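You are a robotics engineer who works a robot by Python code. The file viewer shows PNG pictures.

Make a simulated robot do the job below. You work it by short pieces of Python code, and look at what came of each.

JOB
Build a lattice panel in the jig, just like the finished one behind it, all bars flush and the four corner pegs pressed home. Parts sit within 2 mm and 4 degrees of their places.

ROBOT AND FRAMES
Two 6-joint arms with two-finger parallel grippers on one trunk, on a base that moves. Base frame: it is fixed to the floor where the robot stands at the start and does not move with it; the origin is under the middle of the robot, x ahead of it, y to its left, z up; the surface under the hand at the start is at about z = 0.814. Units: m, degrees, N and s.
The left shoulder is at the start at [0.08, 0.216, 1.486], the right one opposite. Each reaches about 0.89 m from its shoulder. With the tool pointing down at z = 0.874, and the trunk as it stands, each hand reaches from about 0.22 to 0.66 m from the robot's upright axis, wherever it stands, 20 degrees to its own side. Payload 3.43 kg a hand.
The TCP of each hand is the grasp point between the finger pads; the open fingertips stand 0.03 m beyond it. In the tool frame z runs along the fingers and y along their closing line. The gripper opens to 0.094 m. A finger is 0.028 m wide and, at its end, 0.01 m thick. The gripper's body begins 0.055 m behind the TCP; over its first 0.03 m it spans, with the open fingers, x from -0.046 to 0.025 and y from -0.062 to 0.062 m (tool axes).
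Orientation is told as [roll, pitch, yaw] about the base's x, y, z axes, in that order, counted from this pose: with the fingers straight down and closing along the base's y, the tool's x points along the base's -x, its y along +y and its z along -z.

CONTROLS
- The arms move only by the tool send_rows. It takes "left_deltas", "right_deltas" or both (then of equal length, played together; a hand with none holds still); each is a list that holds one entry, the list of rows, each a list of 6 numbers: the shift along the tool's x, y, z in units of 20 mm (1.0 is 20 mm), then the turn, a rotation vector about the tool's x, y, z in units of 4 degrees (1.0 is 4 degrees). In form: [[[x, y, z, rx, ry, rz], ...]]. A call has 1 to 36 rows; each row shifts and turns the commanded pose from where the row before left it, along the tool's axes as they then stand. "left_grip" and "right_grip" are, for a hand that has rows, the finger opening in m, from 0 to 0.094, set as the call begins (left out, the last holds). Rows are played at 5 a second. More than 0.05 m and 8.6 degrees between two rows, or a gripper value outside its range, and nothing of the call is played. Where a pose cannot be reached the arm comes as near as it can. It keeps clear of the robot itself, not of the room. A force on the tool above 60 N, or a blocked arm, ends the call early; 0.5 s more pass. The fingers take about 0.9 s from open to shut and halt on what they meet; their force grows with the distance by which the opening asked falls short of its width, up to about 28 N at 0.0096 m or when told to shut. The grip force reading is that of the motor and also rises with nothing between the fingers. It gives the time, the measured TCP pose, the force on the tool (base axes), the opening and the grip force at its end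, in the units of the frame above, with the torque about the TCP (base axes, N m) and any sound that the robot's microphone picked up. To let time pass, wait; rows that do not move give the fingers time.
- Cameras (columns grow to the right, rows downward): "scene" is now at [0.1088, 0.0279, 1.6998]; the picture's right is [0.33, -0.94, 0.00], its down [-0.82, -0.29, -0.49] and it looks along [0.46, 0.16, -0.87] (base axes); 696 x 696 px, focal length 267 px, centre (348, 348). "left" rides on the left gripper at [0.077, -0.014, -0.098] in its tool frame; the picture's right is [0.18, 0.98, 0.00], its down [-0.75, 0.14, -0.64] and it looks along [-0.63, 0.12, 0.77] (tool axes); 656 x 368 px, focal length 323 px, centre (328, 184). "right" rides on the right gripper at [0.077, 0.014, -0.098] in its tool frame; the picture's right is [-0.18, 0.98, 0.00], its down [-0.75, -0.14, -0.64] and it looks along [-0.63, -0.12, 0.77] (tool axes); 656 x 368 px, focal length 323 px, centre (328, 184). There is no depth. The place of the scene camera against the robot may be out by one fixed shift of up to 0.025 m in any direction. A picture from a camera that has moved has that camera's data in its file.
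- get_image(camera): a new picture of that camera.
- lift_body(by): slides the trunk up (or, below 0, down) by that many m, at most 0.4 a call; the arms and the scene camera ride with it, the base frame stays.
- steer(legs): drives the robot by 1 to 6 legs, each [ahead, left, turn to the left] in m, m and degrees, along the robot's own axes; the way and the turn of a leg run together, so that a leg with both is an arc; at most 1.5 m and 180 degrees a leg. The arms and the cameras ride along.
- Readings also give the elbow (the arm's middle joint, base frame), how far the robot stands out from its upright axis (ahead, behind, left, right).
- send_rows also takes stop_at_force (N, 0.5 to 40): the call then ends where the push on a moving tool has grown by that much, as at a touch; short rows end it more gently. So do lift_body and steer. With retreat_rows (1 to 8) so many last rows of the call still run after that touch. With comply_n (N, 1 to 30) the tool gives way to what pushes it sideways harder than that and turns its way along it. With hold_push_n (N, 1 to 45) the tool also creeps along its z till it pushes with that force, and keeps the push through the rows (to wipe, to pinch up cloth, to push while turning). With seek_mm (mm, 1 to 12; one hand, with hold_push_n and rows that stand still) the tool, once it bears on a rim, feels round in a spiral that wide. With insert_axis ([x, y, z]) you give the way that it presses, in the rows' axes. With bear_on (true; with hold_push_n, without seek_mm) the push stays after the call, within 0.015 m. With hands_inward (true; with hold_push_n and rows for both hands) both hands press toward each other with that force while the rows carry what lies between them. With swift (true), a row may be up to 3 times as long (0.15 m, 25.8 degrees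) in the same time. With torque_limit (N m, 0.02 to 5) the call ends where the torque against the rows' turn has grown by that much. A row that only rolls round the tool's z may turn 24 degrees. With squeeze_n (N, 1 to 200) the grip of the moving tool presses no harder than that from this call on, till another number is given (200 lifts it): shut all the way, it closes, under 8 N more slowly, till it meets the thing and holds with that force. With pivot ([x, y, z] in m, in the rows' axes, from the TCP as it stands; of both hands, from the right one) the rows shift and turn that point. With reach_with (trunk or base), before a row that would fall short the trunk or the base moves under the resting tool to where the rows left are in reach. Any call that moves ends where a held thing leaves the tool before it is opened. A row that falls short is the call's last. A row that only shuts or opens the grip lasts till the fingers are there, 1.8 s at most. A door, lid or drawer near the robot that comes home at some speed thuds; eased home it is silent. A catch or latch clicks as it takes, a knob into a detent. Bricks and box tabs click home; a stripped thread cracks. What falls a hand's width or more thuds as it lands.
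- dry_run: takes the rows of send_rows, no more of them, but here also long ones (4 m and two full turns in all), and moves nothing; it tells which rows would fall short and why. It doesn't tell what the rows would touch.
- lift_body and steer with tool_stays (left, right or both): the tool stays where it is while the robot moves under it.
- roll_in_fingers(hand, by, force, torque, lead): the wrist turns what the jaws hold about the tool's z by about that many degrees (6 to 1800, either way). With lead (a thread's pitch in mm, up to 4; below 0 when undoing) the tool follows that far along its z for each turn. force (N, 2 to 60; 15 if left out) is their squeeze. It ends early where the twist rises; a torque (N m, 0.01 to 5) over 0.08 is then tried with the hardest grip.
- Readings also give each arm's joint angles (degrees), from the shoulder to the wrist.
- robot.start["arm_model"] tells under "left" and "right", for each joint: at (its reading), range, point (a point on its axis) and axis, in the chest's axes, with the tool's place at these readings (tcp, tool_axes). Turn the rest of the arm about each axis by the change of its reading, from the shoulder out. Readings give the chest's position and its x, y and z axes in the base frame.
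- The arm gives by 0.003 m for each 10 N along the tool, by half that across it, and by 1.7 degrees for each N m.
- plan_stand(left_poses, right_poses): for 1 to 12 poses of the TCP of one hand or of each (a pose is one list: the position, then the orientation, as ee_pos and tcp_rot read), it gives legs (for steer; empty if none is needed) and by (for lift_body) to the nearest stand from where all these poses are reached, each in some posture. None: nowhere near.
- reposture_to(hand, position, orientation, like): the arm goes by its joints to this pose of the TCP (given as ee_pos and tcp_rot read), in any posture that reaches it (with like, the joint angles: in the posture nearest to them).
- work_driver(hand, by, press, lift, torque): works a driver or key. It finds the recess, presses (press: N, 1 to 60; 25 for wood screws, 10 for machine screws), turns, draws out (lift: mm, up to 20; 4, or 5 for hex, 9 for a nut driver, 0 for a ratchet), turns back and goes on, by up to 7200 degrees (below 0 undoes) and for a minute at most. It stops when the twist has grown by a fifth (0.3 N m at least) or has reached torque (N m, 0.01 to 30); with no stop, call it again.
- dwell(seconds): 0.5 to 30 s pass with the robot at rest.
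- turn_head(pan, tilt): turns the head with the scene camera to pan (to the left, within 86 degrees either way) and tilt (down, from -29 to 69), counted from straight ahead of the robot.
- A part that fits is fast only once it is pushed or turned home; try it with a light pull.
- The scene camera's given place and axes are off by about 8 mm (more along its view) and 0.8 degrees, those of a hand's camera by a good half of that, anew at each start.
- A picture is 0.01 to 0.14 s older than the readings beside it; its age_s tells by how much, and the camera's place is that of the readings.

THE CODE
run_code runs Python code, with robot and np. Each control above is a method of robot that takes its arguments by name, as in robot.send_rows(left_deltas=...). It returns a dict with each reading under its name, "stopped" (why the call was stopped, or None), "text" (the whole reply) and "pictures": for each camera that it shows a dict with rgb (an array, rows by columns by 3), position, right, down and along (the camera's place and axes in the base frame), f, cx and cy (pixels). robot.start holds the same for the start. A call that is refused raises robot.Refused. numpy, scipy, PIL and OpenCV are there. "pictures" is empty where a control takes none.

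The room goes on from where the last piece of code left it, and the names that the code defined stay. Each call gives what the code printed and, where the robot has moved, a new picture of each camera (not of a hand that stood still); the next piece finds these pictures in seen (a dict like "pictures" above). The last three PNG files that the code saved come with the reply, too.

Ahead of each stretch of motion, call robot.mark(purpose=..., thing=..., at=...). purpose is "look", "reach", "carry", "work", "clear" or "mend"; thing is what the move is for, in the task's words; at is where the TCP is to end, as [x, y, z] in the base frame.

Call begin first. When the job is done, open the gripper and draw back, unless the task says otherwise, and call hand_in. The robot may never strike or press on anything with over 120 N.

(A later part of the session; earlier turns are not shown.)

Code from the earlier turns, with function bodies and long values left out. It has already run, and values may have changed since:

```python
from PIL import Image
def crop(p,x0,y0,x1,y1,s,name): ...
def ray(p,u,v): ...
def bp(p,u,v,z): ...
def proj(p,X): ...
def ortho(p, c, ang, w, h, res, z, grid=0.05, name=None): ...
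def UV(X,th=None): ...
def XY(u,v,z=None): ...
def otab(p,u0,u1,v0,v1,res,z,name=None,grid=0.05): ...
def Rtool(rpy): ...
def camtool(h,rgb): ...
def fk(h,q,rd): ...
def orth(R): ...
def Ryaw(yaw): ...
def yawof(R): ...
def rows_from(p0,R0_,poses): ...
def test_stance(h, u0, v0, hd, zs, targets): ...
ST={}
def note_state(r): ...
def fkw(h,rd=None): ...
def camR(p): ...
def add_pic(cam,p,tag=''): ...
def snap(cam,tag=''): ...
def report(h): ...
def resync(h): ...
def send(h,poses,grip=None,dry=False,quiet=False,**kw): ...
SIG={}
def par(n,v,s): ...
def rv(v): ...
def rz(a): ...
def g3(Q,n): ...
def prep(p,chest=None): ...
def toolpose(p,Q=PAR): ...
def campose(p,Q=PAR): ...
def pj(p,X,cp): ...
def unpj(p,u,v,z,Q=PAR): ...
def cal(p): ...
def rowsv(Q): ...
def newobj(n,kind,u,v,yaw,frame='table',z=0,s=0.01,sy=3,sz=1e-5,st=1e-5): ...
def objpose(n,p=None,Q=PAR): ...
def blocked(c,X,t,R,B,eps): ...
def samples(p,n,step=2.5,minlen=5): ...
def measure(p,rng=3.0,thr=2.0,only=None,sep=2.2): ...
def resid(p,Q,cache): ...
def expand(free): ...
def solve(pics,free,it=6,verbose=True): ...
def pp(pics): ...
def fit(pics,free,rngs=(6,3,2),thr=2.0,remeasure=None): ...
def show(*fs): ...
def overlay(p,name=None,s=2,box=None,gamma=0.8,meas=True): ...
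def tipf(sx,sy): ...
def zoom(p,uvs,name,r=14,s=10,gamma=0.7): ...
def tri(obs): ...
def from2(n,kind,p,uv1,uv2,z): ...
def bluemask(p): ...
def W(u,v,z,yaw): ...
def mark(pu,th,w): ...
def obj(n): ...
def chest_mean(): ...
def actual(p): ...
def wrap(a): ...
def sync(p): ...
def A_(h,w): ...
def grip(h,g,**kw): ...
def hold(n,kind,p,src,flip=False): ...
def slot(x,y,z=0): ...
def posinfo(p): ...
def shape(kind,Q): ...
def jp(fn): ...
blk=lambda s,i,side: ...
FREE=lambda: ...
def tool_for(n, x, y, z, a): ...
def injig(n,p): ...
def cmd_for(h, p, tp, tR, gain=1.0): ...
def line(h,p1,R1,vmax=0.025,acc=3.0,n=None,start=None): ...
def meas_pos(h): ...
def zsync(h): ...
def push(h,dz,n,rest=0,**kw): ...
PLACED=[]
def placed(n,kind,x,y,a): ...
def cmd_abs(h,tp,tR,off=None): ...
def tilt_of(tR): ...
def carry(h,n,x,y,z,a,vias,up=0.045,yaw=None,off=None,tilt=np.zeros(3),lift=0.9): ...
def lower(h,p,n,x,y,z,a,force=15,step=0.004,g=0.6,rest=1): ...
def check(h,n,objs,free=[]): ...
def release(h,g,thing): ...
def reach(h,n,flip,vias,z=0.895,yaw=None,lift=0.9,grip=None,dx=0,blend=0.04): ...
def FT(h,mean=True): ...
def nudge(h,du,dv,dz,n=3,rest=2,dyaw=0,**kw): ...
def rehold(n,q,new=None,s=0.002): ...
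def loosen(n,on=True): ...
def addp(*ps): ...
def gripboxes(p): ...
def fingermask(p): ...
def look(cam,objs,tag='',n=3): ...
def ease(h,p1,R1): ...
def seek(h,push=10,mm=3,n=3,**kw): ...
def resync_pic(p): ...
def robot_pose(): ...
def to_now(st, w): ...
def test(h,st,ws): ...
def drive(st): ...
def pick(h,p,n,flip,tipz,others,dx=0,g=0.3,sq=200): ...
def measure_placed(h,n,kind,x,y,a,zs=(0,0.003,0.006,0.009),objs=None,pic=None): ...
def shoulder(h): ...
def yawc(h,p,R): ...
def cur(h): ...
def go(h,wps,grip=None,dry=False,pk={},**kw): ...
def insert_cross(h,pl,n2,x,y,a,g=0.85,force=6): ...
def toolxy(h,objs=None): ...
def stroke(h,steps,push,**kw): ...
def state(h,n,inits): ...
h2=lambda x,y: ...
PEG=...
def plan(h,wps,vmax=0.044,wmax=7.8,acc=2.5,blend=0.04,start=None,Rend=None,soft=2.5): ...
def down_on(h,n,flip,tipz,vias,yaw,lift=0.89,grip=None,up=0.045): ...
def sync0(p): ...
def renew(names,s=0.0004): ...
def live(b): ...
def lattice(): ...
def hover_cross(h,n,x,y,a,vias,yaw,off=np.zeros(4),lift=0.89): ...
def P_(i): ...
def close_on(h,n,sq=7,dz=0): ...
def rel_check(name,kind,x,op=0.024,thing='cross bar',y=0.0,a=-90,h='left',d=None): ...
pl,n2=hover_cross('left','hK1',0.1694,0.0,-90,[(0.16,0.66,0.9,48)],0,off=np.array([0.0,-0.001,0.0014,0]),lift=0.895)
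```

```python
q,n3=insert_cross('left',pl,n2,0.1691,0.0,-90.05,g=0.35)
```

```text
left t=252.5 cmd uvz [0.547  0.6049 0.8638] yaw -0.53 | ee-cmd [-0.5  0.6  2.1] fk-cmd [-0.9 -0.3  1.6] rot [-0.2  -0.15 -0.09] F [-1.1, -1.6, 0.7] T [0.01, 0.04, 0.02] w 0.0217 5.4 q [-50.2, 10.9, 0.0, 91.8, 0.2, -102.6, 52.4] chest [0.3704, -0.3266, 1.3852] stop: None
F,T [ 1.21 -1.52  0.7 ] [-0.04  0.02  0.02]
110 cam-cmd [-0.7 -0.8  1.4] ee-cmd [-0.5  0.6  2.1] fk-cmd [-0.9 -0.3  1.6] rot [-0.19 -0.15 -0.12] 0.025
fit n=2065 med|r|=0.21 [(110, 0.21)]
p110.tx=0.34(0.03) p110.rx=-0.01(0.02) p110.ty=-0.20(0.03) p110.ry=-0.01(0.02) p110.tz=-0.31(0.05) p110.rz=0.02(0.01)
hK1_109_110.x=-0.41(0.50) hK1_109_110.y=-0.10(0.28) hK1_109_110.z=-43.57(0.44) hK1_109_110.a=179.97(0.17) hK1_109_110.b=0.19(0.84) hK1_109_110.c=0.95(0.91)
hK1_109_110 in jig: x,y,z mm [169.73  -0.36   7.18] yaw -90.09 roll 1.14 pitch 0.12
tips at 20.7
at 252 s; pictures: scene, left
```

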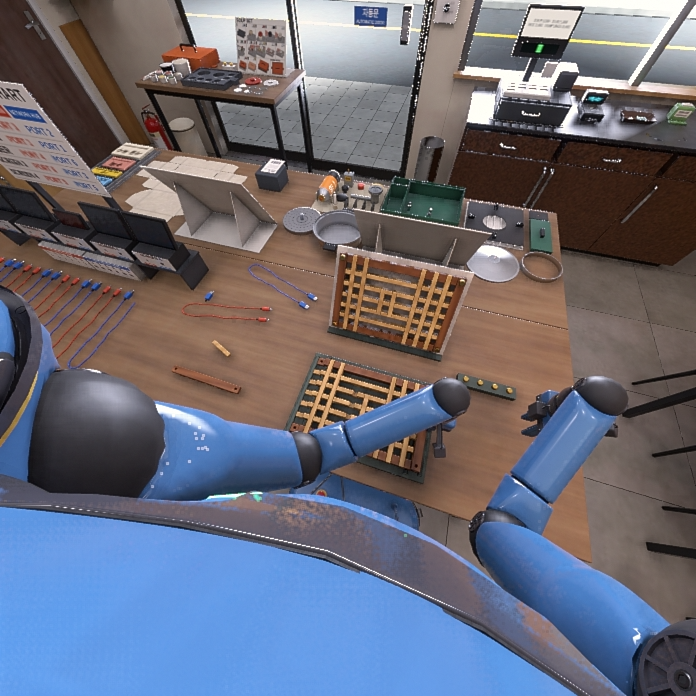

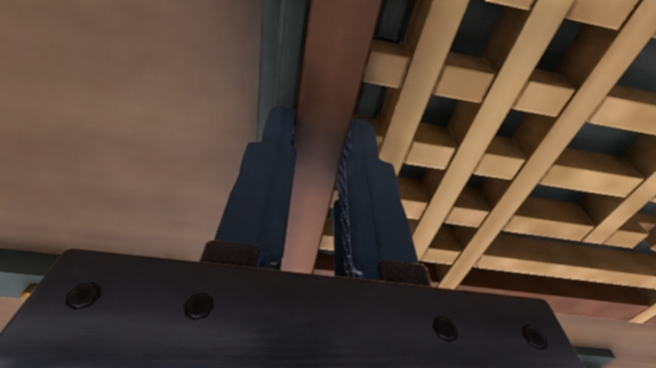

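```python
q=rel_check('KR','dcross',0.1692,op=0.034,thing='dark frame cross bar')
```

```text
fit n=2102 med|r|=0.21 [(111, 0.21)]
KR.x=169.29(0.52) KR.y=0.00(0.60) KR.z=-1.34(1.91) KR.a=-89.96(0.12) KR.b=0.52(0.92) KR.c=-0.56(1.66)
at 253 s; pictures: scene, left, a.png
```

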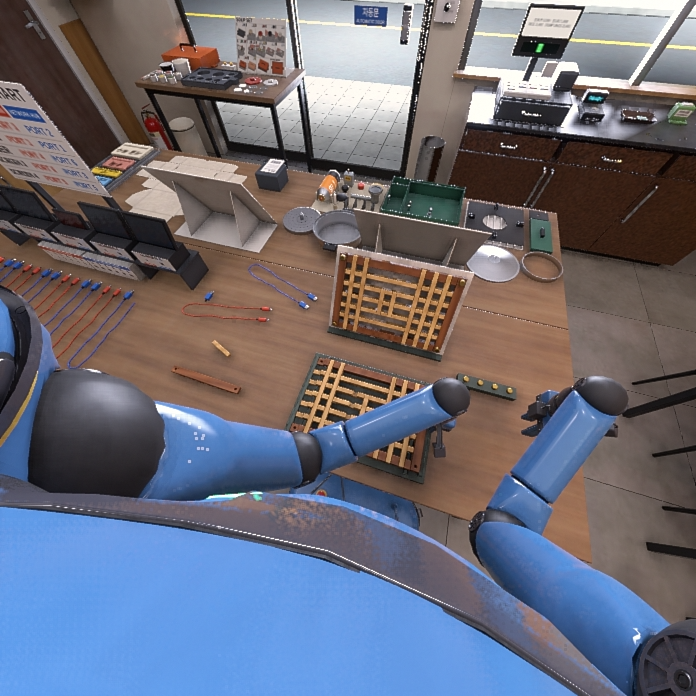

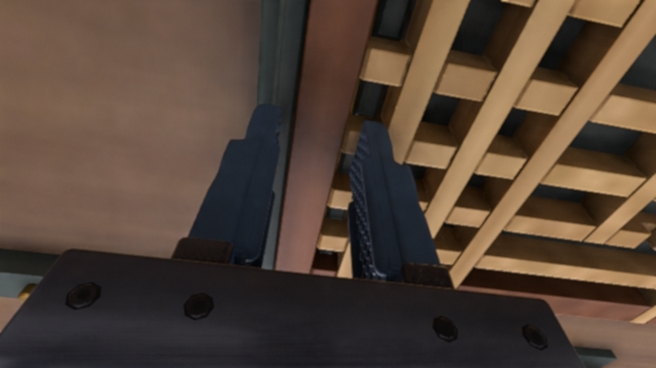

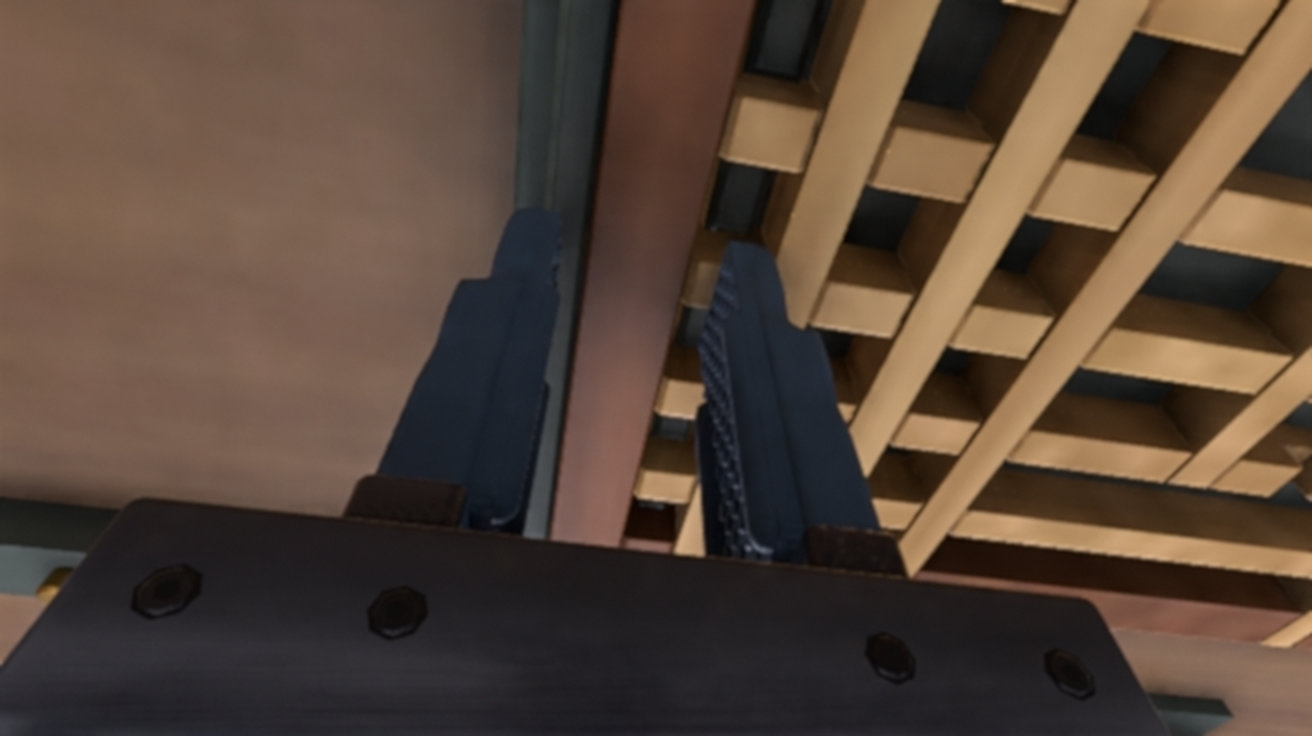

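```python
loosen('KR',False)
q0=down_on('left','K2',True,0.0118,[(0.10,0.615,0.895,55)],90)
```

```text
left t=258.1 cmd uvz [-0.1185  0.5583  0.8429] yaw 88.38 | ee-cmd [ 0.  -1.7  0. ] fk-cmd [-0.4  0.4  1. ] rot [-0.19 -0.36 -0.02] F [1.4, -0.1, -0.1] T [0.0, 0.0, 0.0] w 0.0334 0.1 q [60.5, 5.0, 0.0, 95.3, 0.4, -100.4, 30.7] chest [0.3706, -0.3253, 1.3861] stop: None
112 cam-cmd [-0.5  0.8  0.9] ee-cmd [ 0.  -1.7  0. ] fk-cmd [-0.4  0.4  1. ] rot [-0.1  -0.23  0.03] 0.02
fit n=472 med|r|=0.18 [(112, 0.18)]
p112.tx=0.18(0.07) p112.rx=-0.01(0.03) p112.ty=0.01(0.05) p112.ry=0.01(0.03) p112.tz=0.23(0.09) p112.rz=-0.01(0.02)
actual-cmd (u,v,z,yaw) [ 0.82 -0.38  0.93  0.02]
bar in tool before closing [  0.94  -0.21 -42.73] depth 7.3
at 258 s; pictures: scene, left
```

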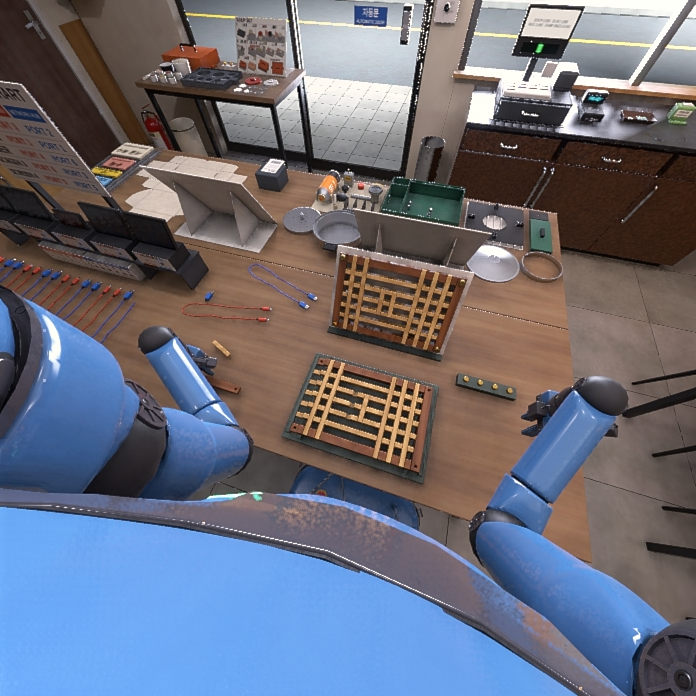

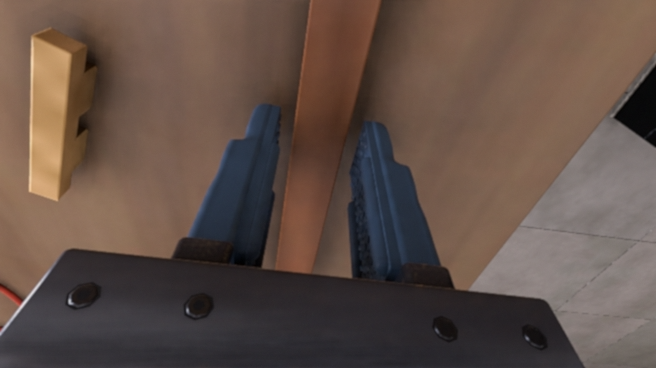

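```python
q=close_on('left','K2',sq=7.5)
assert 0.020<ST['left_gripper_width']<0.023
pl,n2=hover_cross('left','hK2',-0.1698,0.0,-90,[(0.05,0.605,0.897,45)],0,off=np.array([-0.0005,-0.0008,0.0009,0]),lift=0.895);lattice();show(live('C0')+'.')
```

```text
left t=259.5 cmd uvz [-0.1185  0.5583  0.8429] yaw 88.38 | ee-cmd [ 0.3 -1.5 -0.1] fk-cmd [-0.1  0.2  0.5] rot [-0.16 -0.27 -0.1 ] F [0.4, -0.1, 0.4] T [-0.01, 0.0, 0.0] w 0.0213 7.8 q [60.4, 5.0, 0.0, 95.2, 0.3, -100.3, 30.7] chest [0.3705, -0.3255, 1.3861] stop: None
fit n=253 med|r|=0.23 [(113, 0.23)]
held hK2 [  0.93  -0.06 -42.79] 179.98 [-0.16  0.14  0.  ]
fit n=385 med|r|=0.17 [(113, 0.17)]
p113.tx=0.15(0.09) p113.rx=-0.01(0.03) p113.ty=-0.07(0.11) p113.ry=-0.00(0.03) p113.tz=0.60(0.16) p113.rz=-0.01(0.03)
hK2.x=0.93(0.30) hK2.y=-0.05(0.17) hK2.z=-42.66(0.32) hK2.a=179.90(0.08) hK2.b=0.08(0.19) hK2.c=-0.60(0.53)
left t=263.5 cmd uvz [0.2084 0.6071 0.8812] yaw -0.48 | ee-cmd [-0.1 -1.4  0.2] fk-cmd [-0.6  0.6  0.6] rot [ 0.12 -0.05  0.13] F [-0.4, -0.6, -0.7] T [-0.04, 0.0, 0.0] w 0.0213 7.5 q [2.7, -14.9, 0.0, 122.4, -0.1, -107.5, -0.3] chest [0.3707, -0.3254, 1.3861] stop: None
114 cam-cmd [ 0.4 -0.5 -1.1] ee-cmd [-0.1 -1.4  0.2] fk-cmd [-0.6  0.6  0.6] rot [ 0.11 -0.2   0.03] 0.033
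fit n=1680 med|r|=0.25 [(114, 0.25)]
p114.tx=0.07(0.06) p114.rx=-0.01(0.03) p114.ty=-0.24(0.08) p114.ry=0.03(0.03) p114.tz=0.13(0.09) p114.rz=0.04(0.02)
hK2_114.x=0.93(0.20) hK2_114.y=-0.06(0.27) hK2_114.z=-42.69(0.19) hK2_114.a=179.79(0.10) hK2_114.b=0.06(0.28) hK2_114.c=-0.08(0.82)
hK2_114 in jig: x,y,z mm [-168.75    0.31   24.42] yaw -90.05 roll -0.16 pitch 0.20
actual-cmd (u,v,z,yaw) [ 0.61 -0.66  0.35  0.07]
long bars dx [ 0.1   0.1  -0.08  0.36  0.26  0.15 -0.13] dy [ 0.3   0.3  -0.14  0.08  0.2   0.46 -0.08] a [ 0.    0.   -0.06 -0.04 -0.08 -0.02 -0.01]
C0.x=-133.43(0.09) C0.y=-0.71(0.50) C0.a=-90.14(0.10)
at 264 s; pictures: scene, left
```

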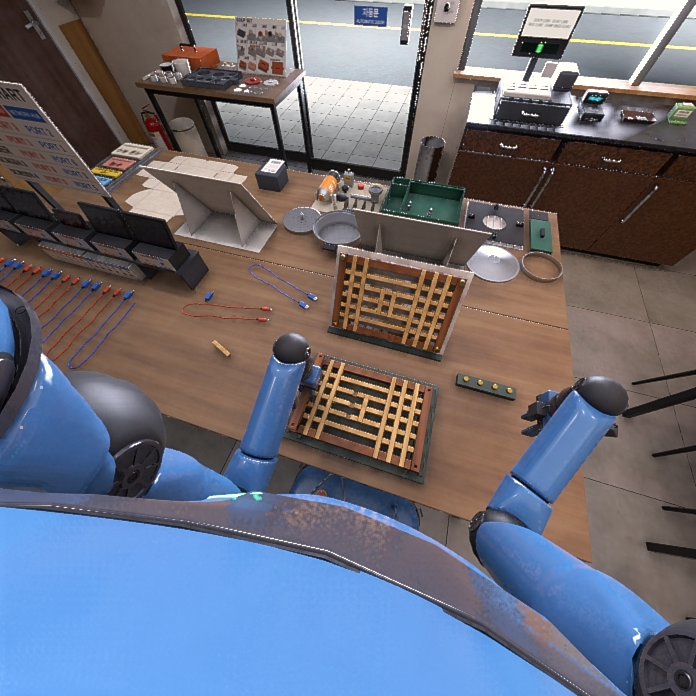

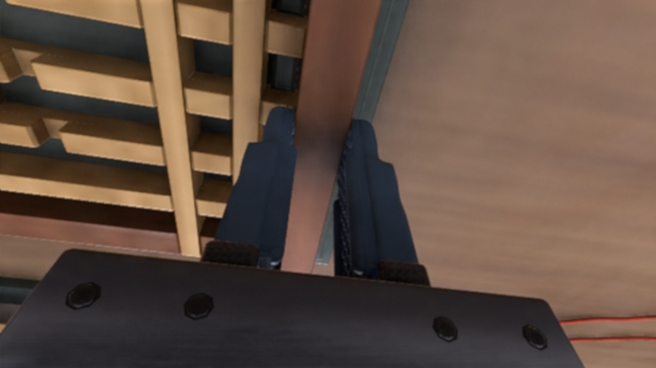

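```python
q,n3=insert_cross('left',pl,n2,-0.16875,0.0001,-90.07,g=0.6)
```

```text
left t=265.2 cmd uvz [0.2083 0.6071 0.8643] yaw -0.49 | ee-cmd [-0.9  0.7 -0.3] fk-cmd [-1.2  1.4  0.4] rot [ 0.12 -0.18  0.02] F [-0.3, 0.4, 1.0] T [-0.01, 0.01, -0.03] w 0.0213 7.8 q [3.0, -15.4, 0.0, 119.7, 0.0, -104.3, -0.7] chest [0.3706, -0.3255, 1.3861] stop: None
F,T [-0.47 -0.17  1.  ] [-0.01 -0.01 -0.03]
115 cam-cmd [ 0.2 -0.1 -0.3] ee-cmd [-0.9  0.7 -0.3] fk-cmd [-1.2  1.4  0.4] rot [ 0.14 -0.28  0.19] 0.026
fit n=1604 med|r|=0.22 [(115, 0.22)]
p115.tx=-0.03(0.03) p115.rx=-0.02(0.02) p115.ty=-0.18(0.04) p115.ry=0.05(0.02) p115.tz=-0.12(0.06) p115.rz=-0.06(0.02)
hK2_114_115.x=0.93(0.50) hK2_114_115.y=-0.07(0.28) hK2_114_115.z=-42.78(0.41) hK2_114_115.a=179.79(0.13) hK2_114_115.b=-0.25(0.68) hK2_114_115.c=-0.18(0.88)
hK2_114_115 in jig: x,y,z mm [-1.7009e+02  5.0000e-02  7.0400e+00] yaw -89.99 roll -0.25 pitch -0.16
tips at 19.8
at 265 s; pictures: scene, left
```

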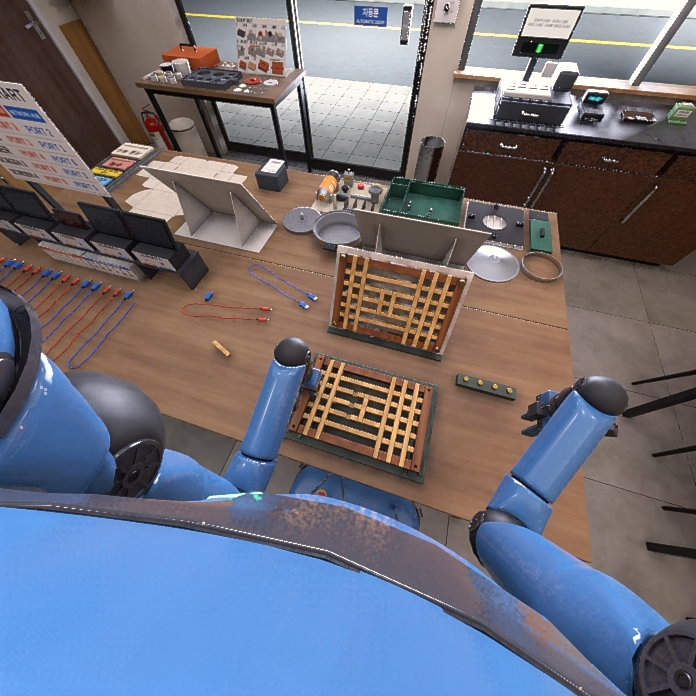

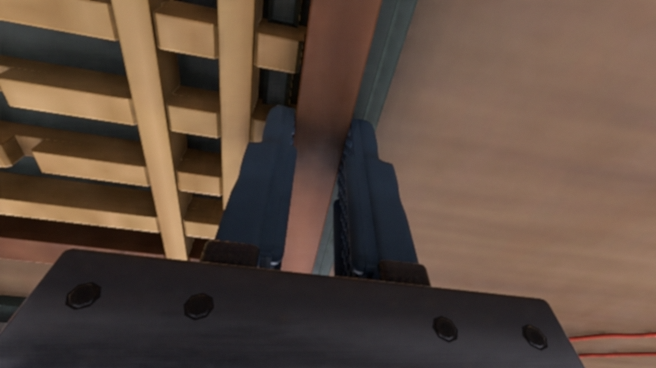

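```python
def recheck(h,n):
    q=look(h,[n,'J']+PLACED,'in');posinfo(q)
    n3=rehold(n,q,s=0.0005);SIG[n3+'.c']=np.radians(3)
    fit([q],pp([q])+[n3+'.'],rngs=(3,2));injig(n3,q);print('tips at %.1f'%((toolpose(q)[0][2]-0.03-objpose('J')[0][2])*1e3));return q,n3
np.set_printoptions(suppress=True)
nudge('left',0.0013,0,0.0,n=1,rest=2)
q,n3=recheck('left',n3)
```

```text
left t=265.9 cmd uvz [0.2096 0.6071 0.8643] yaw -0.49 | ee-cmd [ 0.1  0.9 -0.3] fk-cmd [-0.9  2.   0.3] rot [ 0.19 -0.17  0.15] F [-0.9, 0.9, 1.8] T [0.0, 0.02, -0.04] w 0.0213 7.5 q [2.7, -15.3, 0.0, 119.6, -0.1, -104.3, -0.3] chest [0.3703, -0.3252, 1.3861] stop: None
F uvz [-1.6 -0.4  1.5] T [-0.02  0.01 -0.04]
116 cam-cmd [-0.   1.8 -0.2] ee-cmd [ 0.1  0.9 -0.3] fk-cmd [-0.9  2.   0.3] rot [ 0.17 -0.23  0.1 ] 0.024
fit n=1578 med|r|=0.22 [(116, 0.22)]
hK2_114_115_116 in jig: x,y,z mm [-169.15    0.28    6.79] yaw -89.97 roll -0.20 pitch -0.31
tips at 19.7
at 266 s; pictures: scene
```

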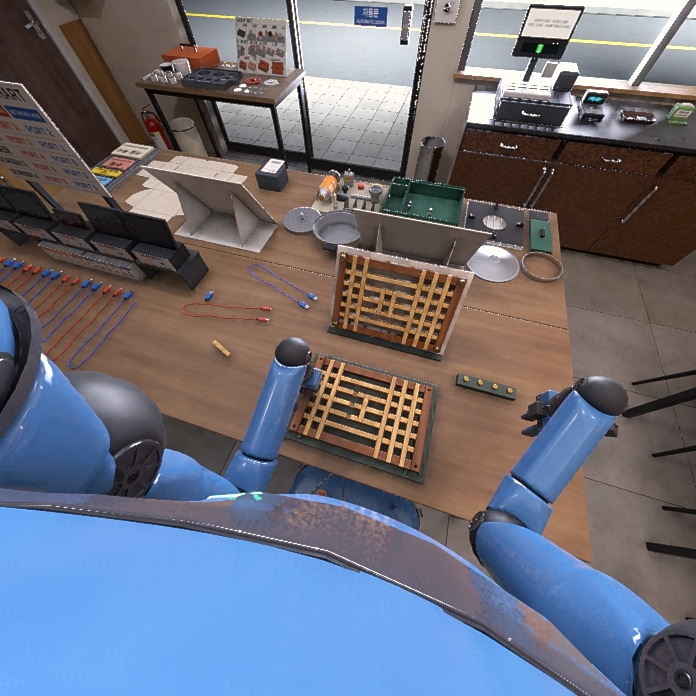

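```python
q=rel_check('KL','dcross',-0.1689,op=0.034,thing='dark frame cross bar')
```

```text
fit n=1694 med|r|=0.19 [(117, 0.19)]
KL.x=-169.17(0.16) KL.y=-0.01(0.60) KL.z=-1.22(0.59) KL.a=-90.02(0.08) KL.b=-1.03(0.68) KL.c=0.11(0.54)
at 267 s; pictures: scene, left, a.png
```

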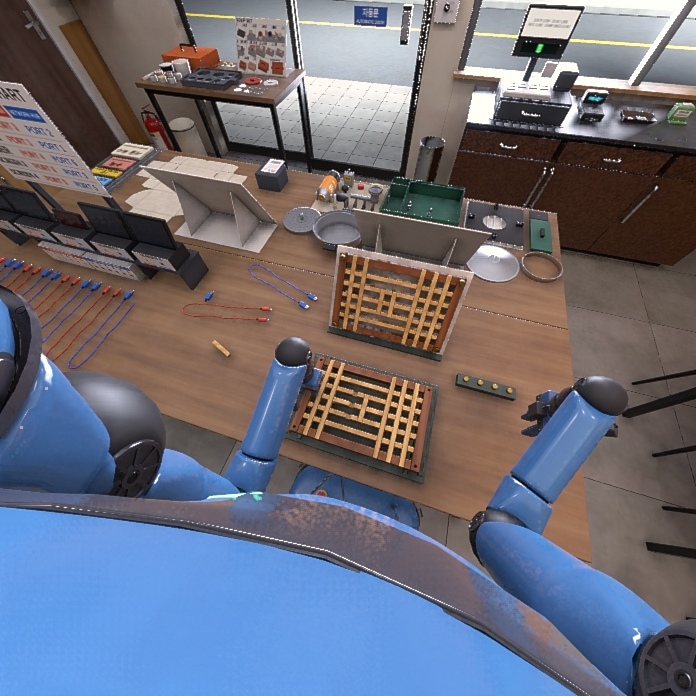

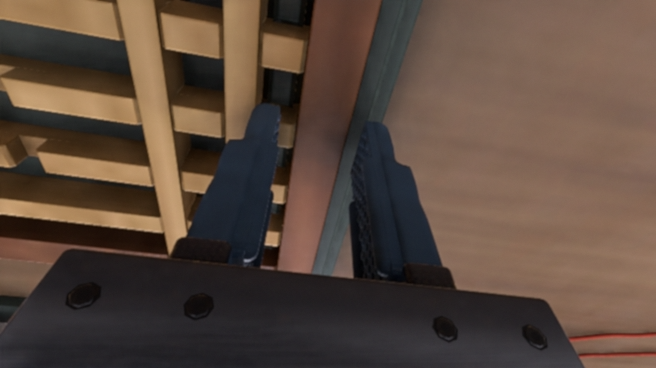

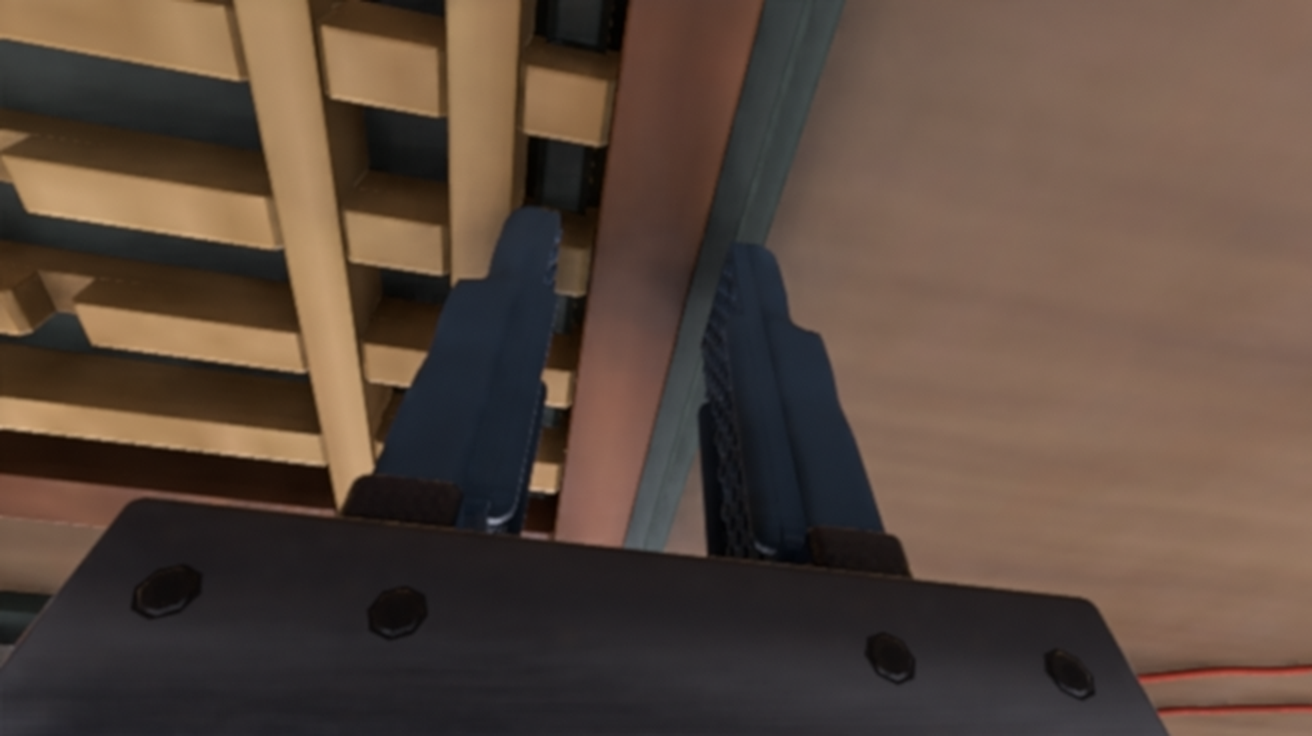

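```python
loosen('KL',False)
q0=down_on('left','S1',True,0.0120,[(0.05,0.655,0.895,35)],67,grip=0.024)
```

```text
left t=270.3 cmd uvz [-0.1272  0.6699  0.8431] yaw 67.55 | ee-cmd [ 0.9 -0.1 -0.3] fk-cmd [1.3 0.9 0.7] rot [-0.17  0.08 -0.12] F [0.6, -1.3, 0.3] T [0.0, -0.01, -0.02] w 0.0245 0.1 q [49.0, 17.7, 0.0, 78.3, 0.0, -96.2, 21.2] chest [0.3706, -0.3254, 1.3861] stop: None
118 cam-cmd [ 1.  -0.5  0.3] ee-cmd [ 0.9 -0.1 -0.3] fk-cmd [1.3 0.9 0.7] rot [-0.05  0.08  0.03] 0.04
fit n=112 med|r|=0.27 [(118, 0.27)]
p118.tx=0.25(0.08) p118.rx=0.00(0.03) p118.ty=-0.28(0.05) p118.ry=-0.00(0.03) p118.tz=-0.36(0.17) p118.rz=0.01(0.03)
actual-cmd (u,v,z,yaw) [ 0.58  0.84 -0.01  0.04]
bar in tool before closing [  0.26   0.95 -41.99] depth 8.0
at 270 s; pictures: scene, left
```

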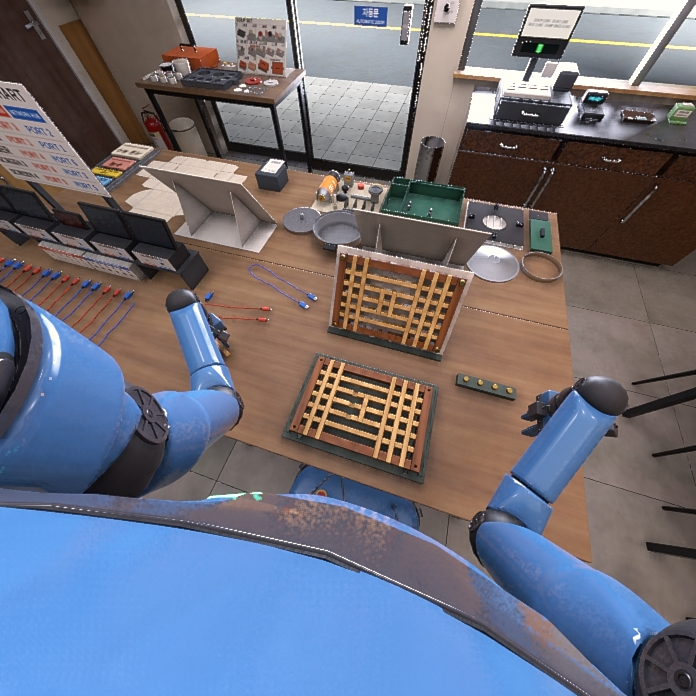

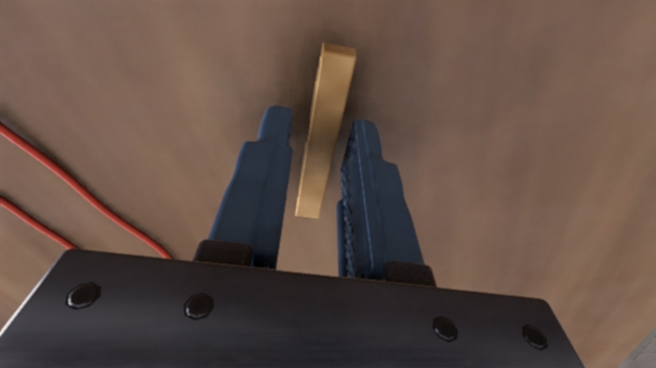

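```python
q=close_on('left','S1',sq=6.5)
```

```text
left t=271.8 cmd uvz [-0.1272  0.6699  0.8431] yaw 67.55 | ee-cmd [ 0.5 -0.2 -0.2] fk-cmd [ 0.3  0.2 -0.1] rot [-0.03 -0.1  -0.13] F [-0.7, -0.1, -0.6] T [0.05, -0.02, -0.01] w 0.0113 6.9 q [49.1, 17.4, 0.0, 78.6, 0.1, -96.0, 21.1] chest [0.3705, -0.3254, 1.3861] stop: None
numpy/_core/fromnumeric.py:3860: RuntimeWarning: Mean of empty slice.
  return _methods._mean(a, axis=axis, dtype=dtype,
numpy/_core/_methods.py:144: RuntimeWarning: invalid value encountered in scalar divide
  ret = ret.dtype.type(ret / rcount)
fit n=0 med|r|=nan []
held hS1 [  0.23   0.73 -41.88] -179.87 [-0.05 -0.08 -0.  ]
fit n=80 med|r|=0.23 [(119, 0.23)]
p119.tx=0.00(0.40) p119.rx=0.00(0.03) p119.ty=0.00(0.40) p119.ry=-0.00(0.03) p119.tz=0.00(0.40) p119.rz=-0.00(0.03)
hS1.x=0.34(0.14) hS1.y=-0.01(0.15) hS1.z=-41.54(0.23) hS1.a=179.85(0.11) hS1.b=-0.00(0.15) hS1.c=-0.45(0.45)
at 272 s; pictures: scene, left
```

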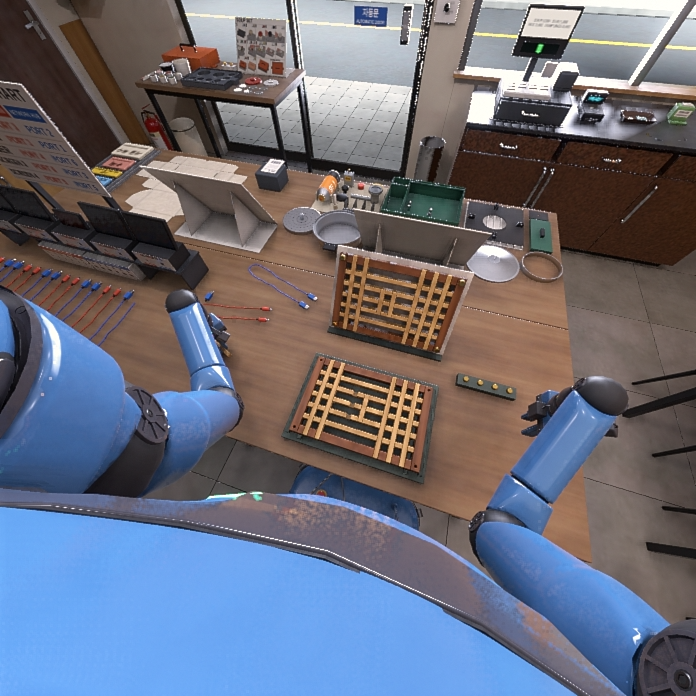

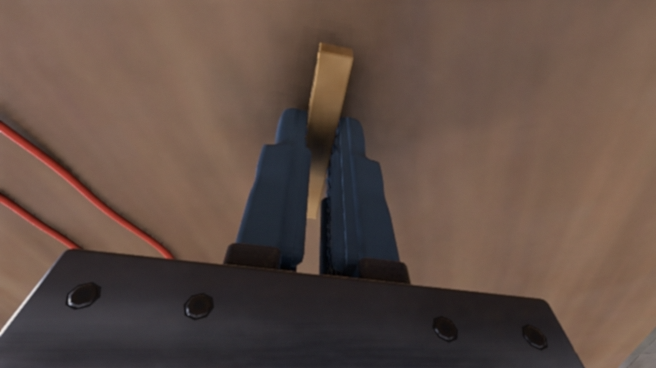

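```python
pl,n2=hover_cross('left','hS1',-0.0348,0.0,-90,[],0,off=np.array([0.0002,-0.0006,0.0006,0]),lift=0.895);lattice();show(live('C3')+'.',live('C1')+'.')
```

```text
left t=275.7 cmd uvz [0.3427 0.6061 0.8803] yaw -0.43 | ee-cmd [-1.4 -0.8  0.9] fk-cmd [-1.2  0.6  1.5] rot [-0.17  0.04 -0.01] F [-0.1, 0.2, 0.2] T [0.0, -0.03, 0.0] w 0.0113 6.5 q [-24.8, -9.8, 0.0, 118.0, 0.2, -108.2, 27.2] chest [0.3708, -0.3256, 1.3861] stop: None
120 cam-cmd [-1.  -0.1 -0.1] ee-cmd [-1.4 -0.8  0.9] fk-cmd [-1.2  0.6  1.5] rot [-0.14  0.09 -0.03] 0.037
fit n=2916 med|r|=0.18 [(120, 0.18)]
p120.tx=0.36(0.13) p120.rx=0.02(0.02) p120.ty=0.16(0.13) p120.ry=-0.07(0.02) p120.tz=-0.92(0.04) p120.rz=0.00(0.02)
hS1_120.x=0.35(0.12) hS1_120.y=-0.05(0.26) hS1_120.z=-41.58(0.18) hS1_120.a=180.07(0.14) hS1_120.b=-0.56(0.20) hS1_120.c=0.25(0.77)
hS1_120 in jig: x,y,z mm [-34.61  -0.51  24.5 ] yaw -89.81 roll 0.42 pitch -0.66
actual-cmd (u,v,z,yaw) [ 0.22 -1.04  0.14 -0.03]
long bars dx [ 0.1   0.15  0.16  0.31 -0.05 -0.18 -0.47] dy [ 0.3   0.44  0.44  0.48  0.41  0.4  -0.42] a [ 0.   -0.04 -0.02 -0.04 -0.04 -0.06 -0.05]
C3~87.x=0.08(0.13) C3~87.y=0.37(0.14) C3~87.a=90.03(0.08)
C1.x=-98.89(0.13) C1.y=0.57(0.23) C1.a=-90.02(0.07)
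at 276 s; pictures: scene, left
```

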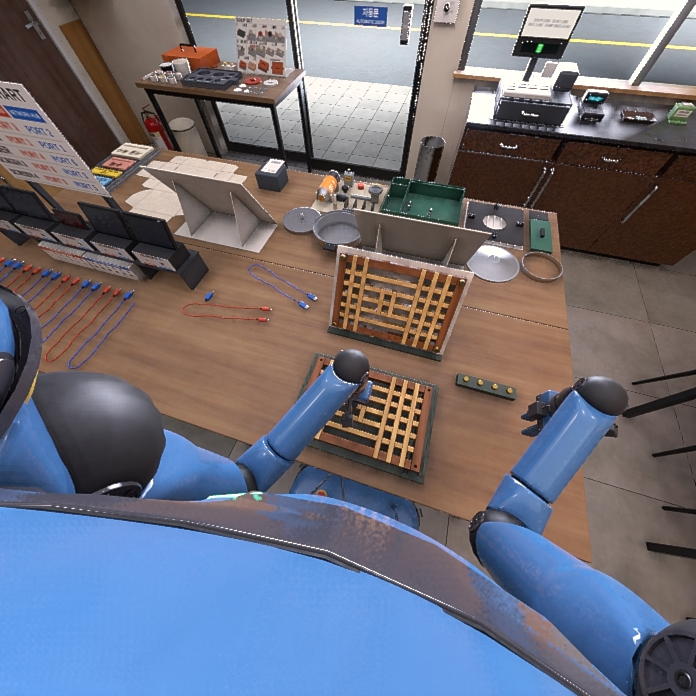

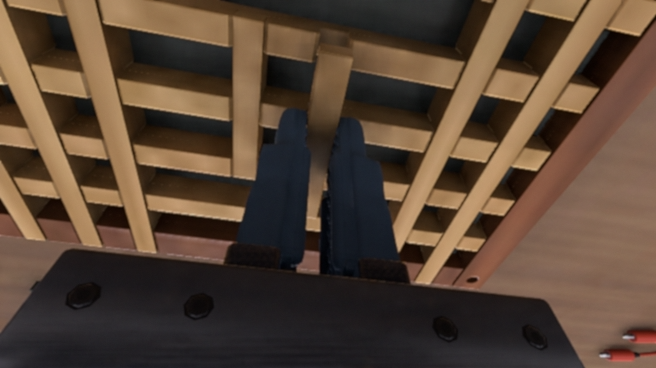

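```python
q,n3=insert_cross('left',pl,n2,-0.03462,0.00042,-90.0,g=0.65)
```

```text
left t=277.3 cmd uvz [0.3428 0.6064 0.8645] yaw -0.55 | ee-cmd [-1.6  0.   0.8] fk-cmd [-0.9  1.2  1.2] rot [-0.18  0.06  0.1 ] F [-1.1, 0.0, 0.0] T [-0.02, 0.02, 0.01] w 0.0113 7.2 q [-24.9, -10.3, 0.0, 115.5, -0.1, -104.9, 27.2] chest [0.3704, -0.3254, 1.3861] stop: None
F,T [-0.32 -1.05  0.  ] [-0.02 -0.01  0.01]
121 cam-cmd [-0.9  0.4 -0.2] ee-cmd [-1.6  0.   0.8] fk-cmd [-0.9  1.2  1.2] rot [-0.07  0.04  0.08] 0.03
fit n=2723 med|r|=0.17 [(121, 0.17)]
p121.tx=0.61(0.02) p121.rx=-0.07(0.02) p121.ty=0.73(0.02) p121.ry=-0.09(0.01) p121.tz=-0.66(0.02) p121.rz=-0.00(0.01)
hS1_120_121.x=0.36(0.21) hS1_120_121.y=0.04(0.25) hS1_120_121.z=-41.23(0.31) hS1_120_121.a=179.97(0.15) hS1_120_121.b=0.16(0.26) hS1_120_121.c=-0.30(0.74)
hS1_120_121 in jig: x,y,z mm [-34.99   0.96   9.06] yaw -89.93 roll -0.26 pitch 0.47
tips at 20.3
at 277 s; pictures: scene, left
```

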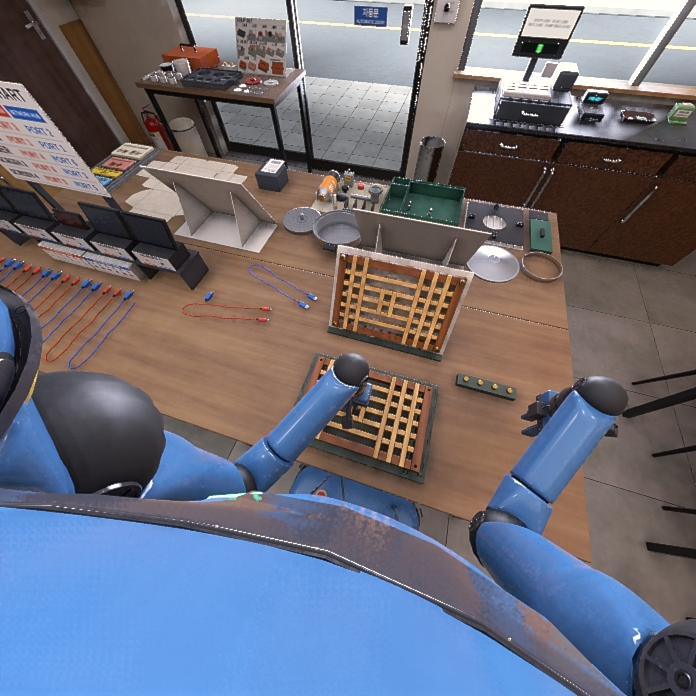

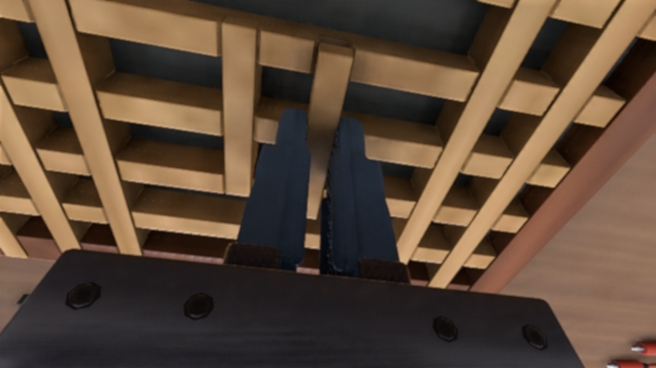

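```python
nudge('left',0.0,-0.0005,-0.0008,n=1,rest=2)
q,n3=recheck('left',n3)
```

```text
left t=277.9 cmd uvz [0.3428 0.6059 0.8637] yaw -0.55 | ee-cmd [-1.4  0.1  1.2] fk-cmd [-0.8  1.2  1.5] rot [-0.15  0.15  0.1 ] F [-0.3, 0.1, 1.7] T [-0.01, 0.04, 0.0] w 0.0113 6.7 q [-24.9, -10.3, 0.0, 115.4, -0.1, -104.9, 27.2] chest [0.3702, -0.3256, 1.3861] stop: None
F uvz [-0.4 -0.5  2.9] T [-0.04  0.    0.  ]
122 cam-cmd [-0.6  0.4  0.1] ee-cmd [-1.4  0.1  1.2] fk-cmd [-0.8  1.2  1.5] rot [-0.08  0.08  0.06] 0.045
fit n=2724 med|r|=0.17 [(122, 0.17)]
hS1_120_121_122 in jig: x,y,z mm [-34.97   0.52   8.92] yaw -89.92 roll -0.57 pitch 0.09
tips at 19.9
at 278 s; pictures: scene
```

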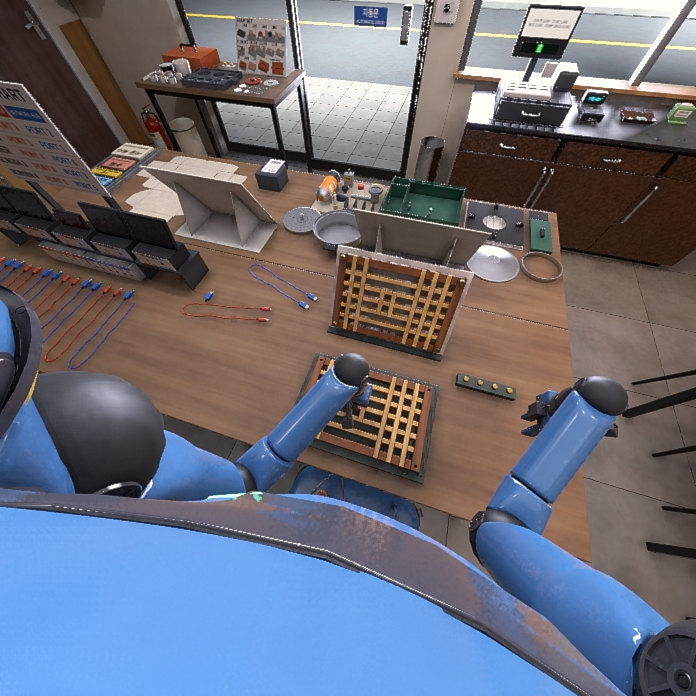

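```python
q=rel_check('C2','short',-0.03495,thing='short bar',y=0.0004)
```

```text
fit n=2778 med|r|=0.17 [(123, 0.17)]
C2.x=-35.05(0.37) C2.y=0.75(0.41) C2.z=-0.46(0.58) C2.a=-89.91(0.09) C2.b=0.63(0.45) C2.c=-0.69(1.08)
at 279 s; pictures: scene, left, a.png
```

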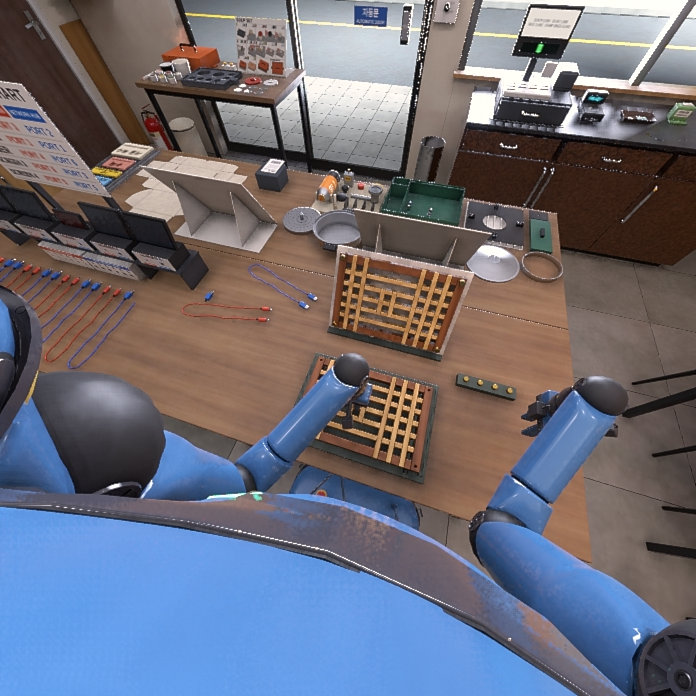

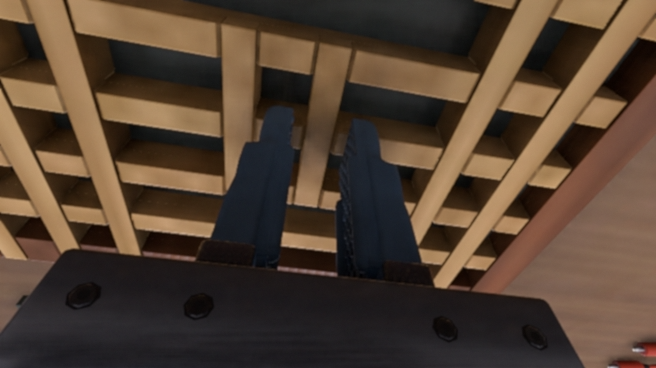

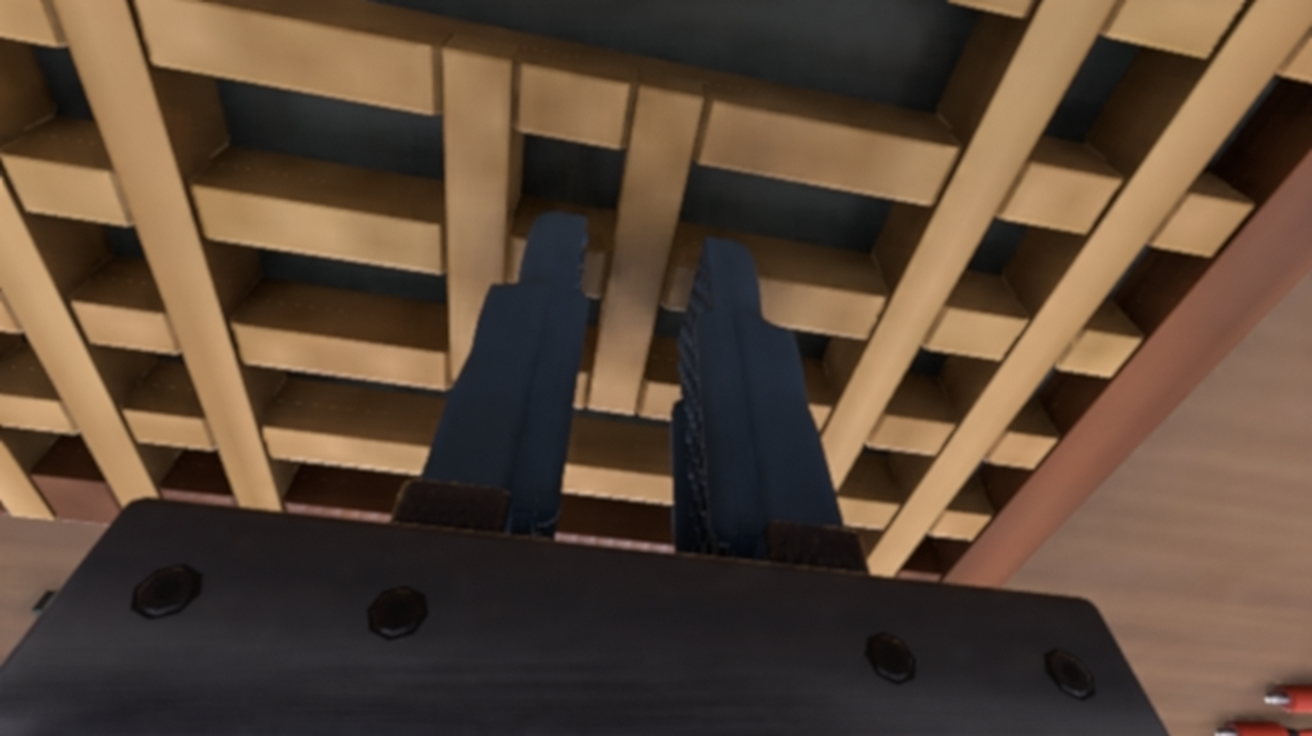

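```python
loosen('C2',False)
c=cur('left');w=(0.10,0.635,0.905,0);mark('clear','lattice panel',w)
go('left',[(c[0],c[1],0.90,c[3]),w],pk=dict(blend=0.03))
pr=look('right',['J']+PLACED,'pegs from park',n=5);posinfo(pr)
Image.fromarray(pr['rgb']).resize((1312,736),Image.LANCZOS).save('a.png')
ps=look('scene',['J']+PLACED,'all bars',n=5)
Image.fromarray(ps['rgb'][225:500,265:540]).resize((1100,1100),Image.LANCZOS).save('b.png')
print(PEG)
```

```text
left t=281.3 cmd uvz [0.1   0.635 0.905] yaw 0.00 | ee-cmd [ 0.2  0.1 -0.9] fk-cmd [-1.1  1.1  1. ] rot [-0.   -0.15 -0.01] F [-0.5, 0.3, 0.0] T [0.0, -0.01, 0.02] w 0.0237 0.0 q [23.8, -6.3, 0.0, 119.1, 0.1, -112.7, -21.0] chest [0.3705, -0.3254, 1.3861] stop: None
124 cam-cmd [0.5 1.  0.5] ee-cmd [1.  1.  0.7] fk-cmd [-0.6  1.5  1.2] rot [0.09 0.05 0.01] 0.048
[(array([0.65080749, 0.78210664, 0.8263948 ]), [array([-0.2,  0.3]), array([ 0.2, -0.4])]), (array([0.69369079, 0.78215507, 0.82799609]), [array([-1.1, -0. ]), array([0.8, 0.6]), array([-0.9,  0.5])]), (array([0.73565428, 0.78192666, 0.8276361 ]), [array([-0.8, -1.2]), array([-0.7,  0.1]), array([-0. ,  0.9]), array([-0.3,  1.7])]), (array([0.77665222, 0.78356773, 0.82589227]), [array([ 0.2, -0.1]), array([ 0.2, -0.5]), array([-1.4,  0.1]), array([0.4, 0.4])])]
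at 281 s; pictures: scene, left, a.png, b.png
```

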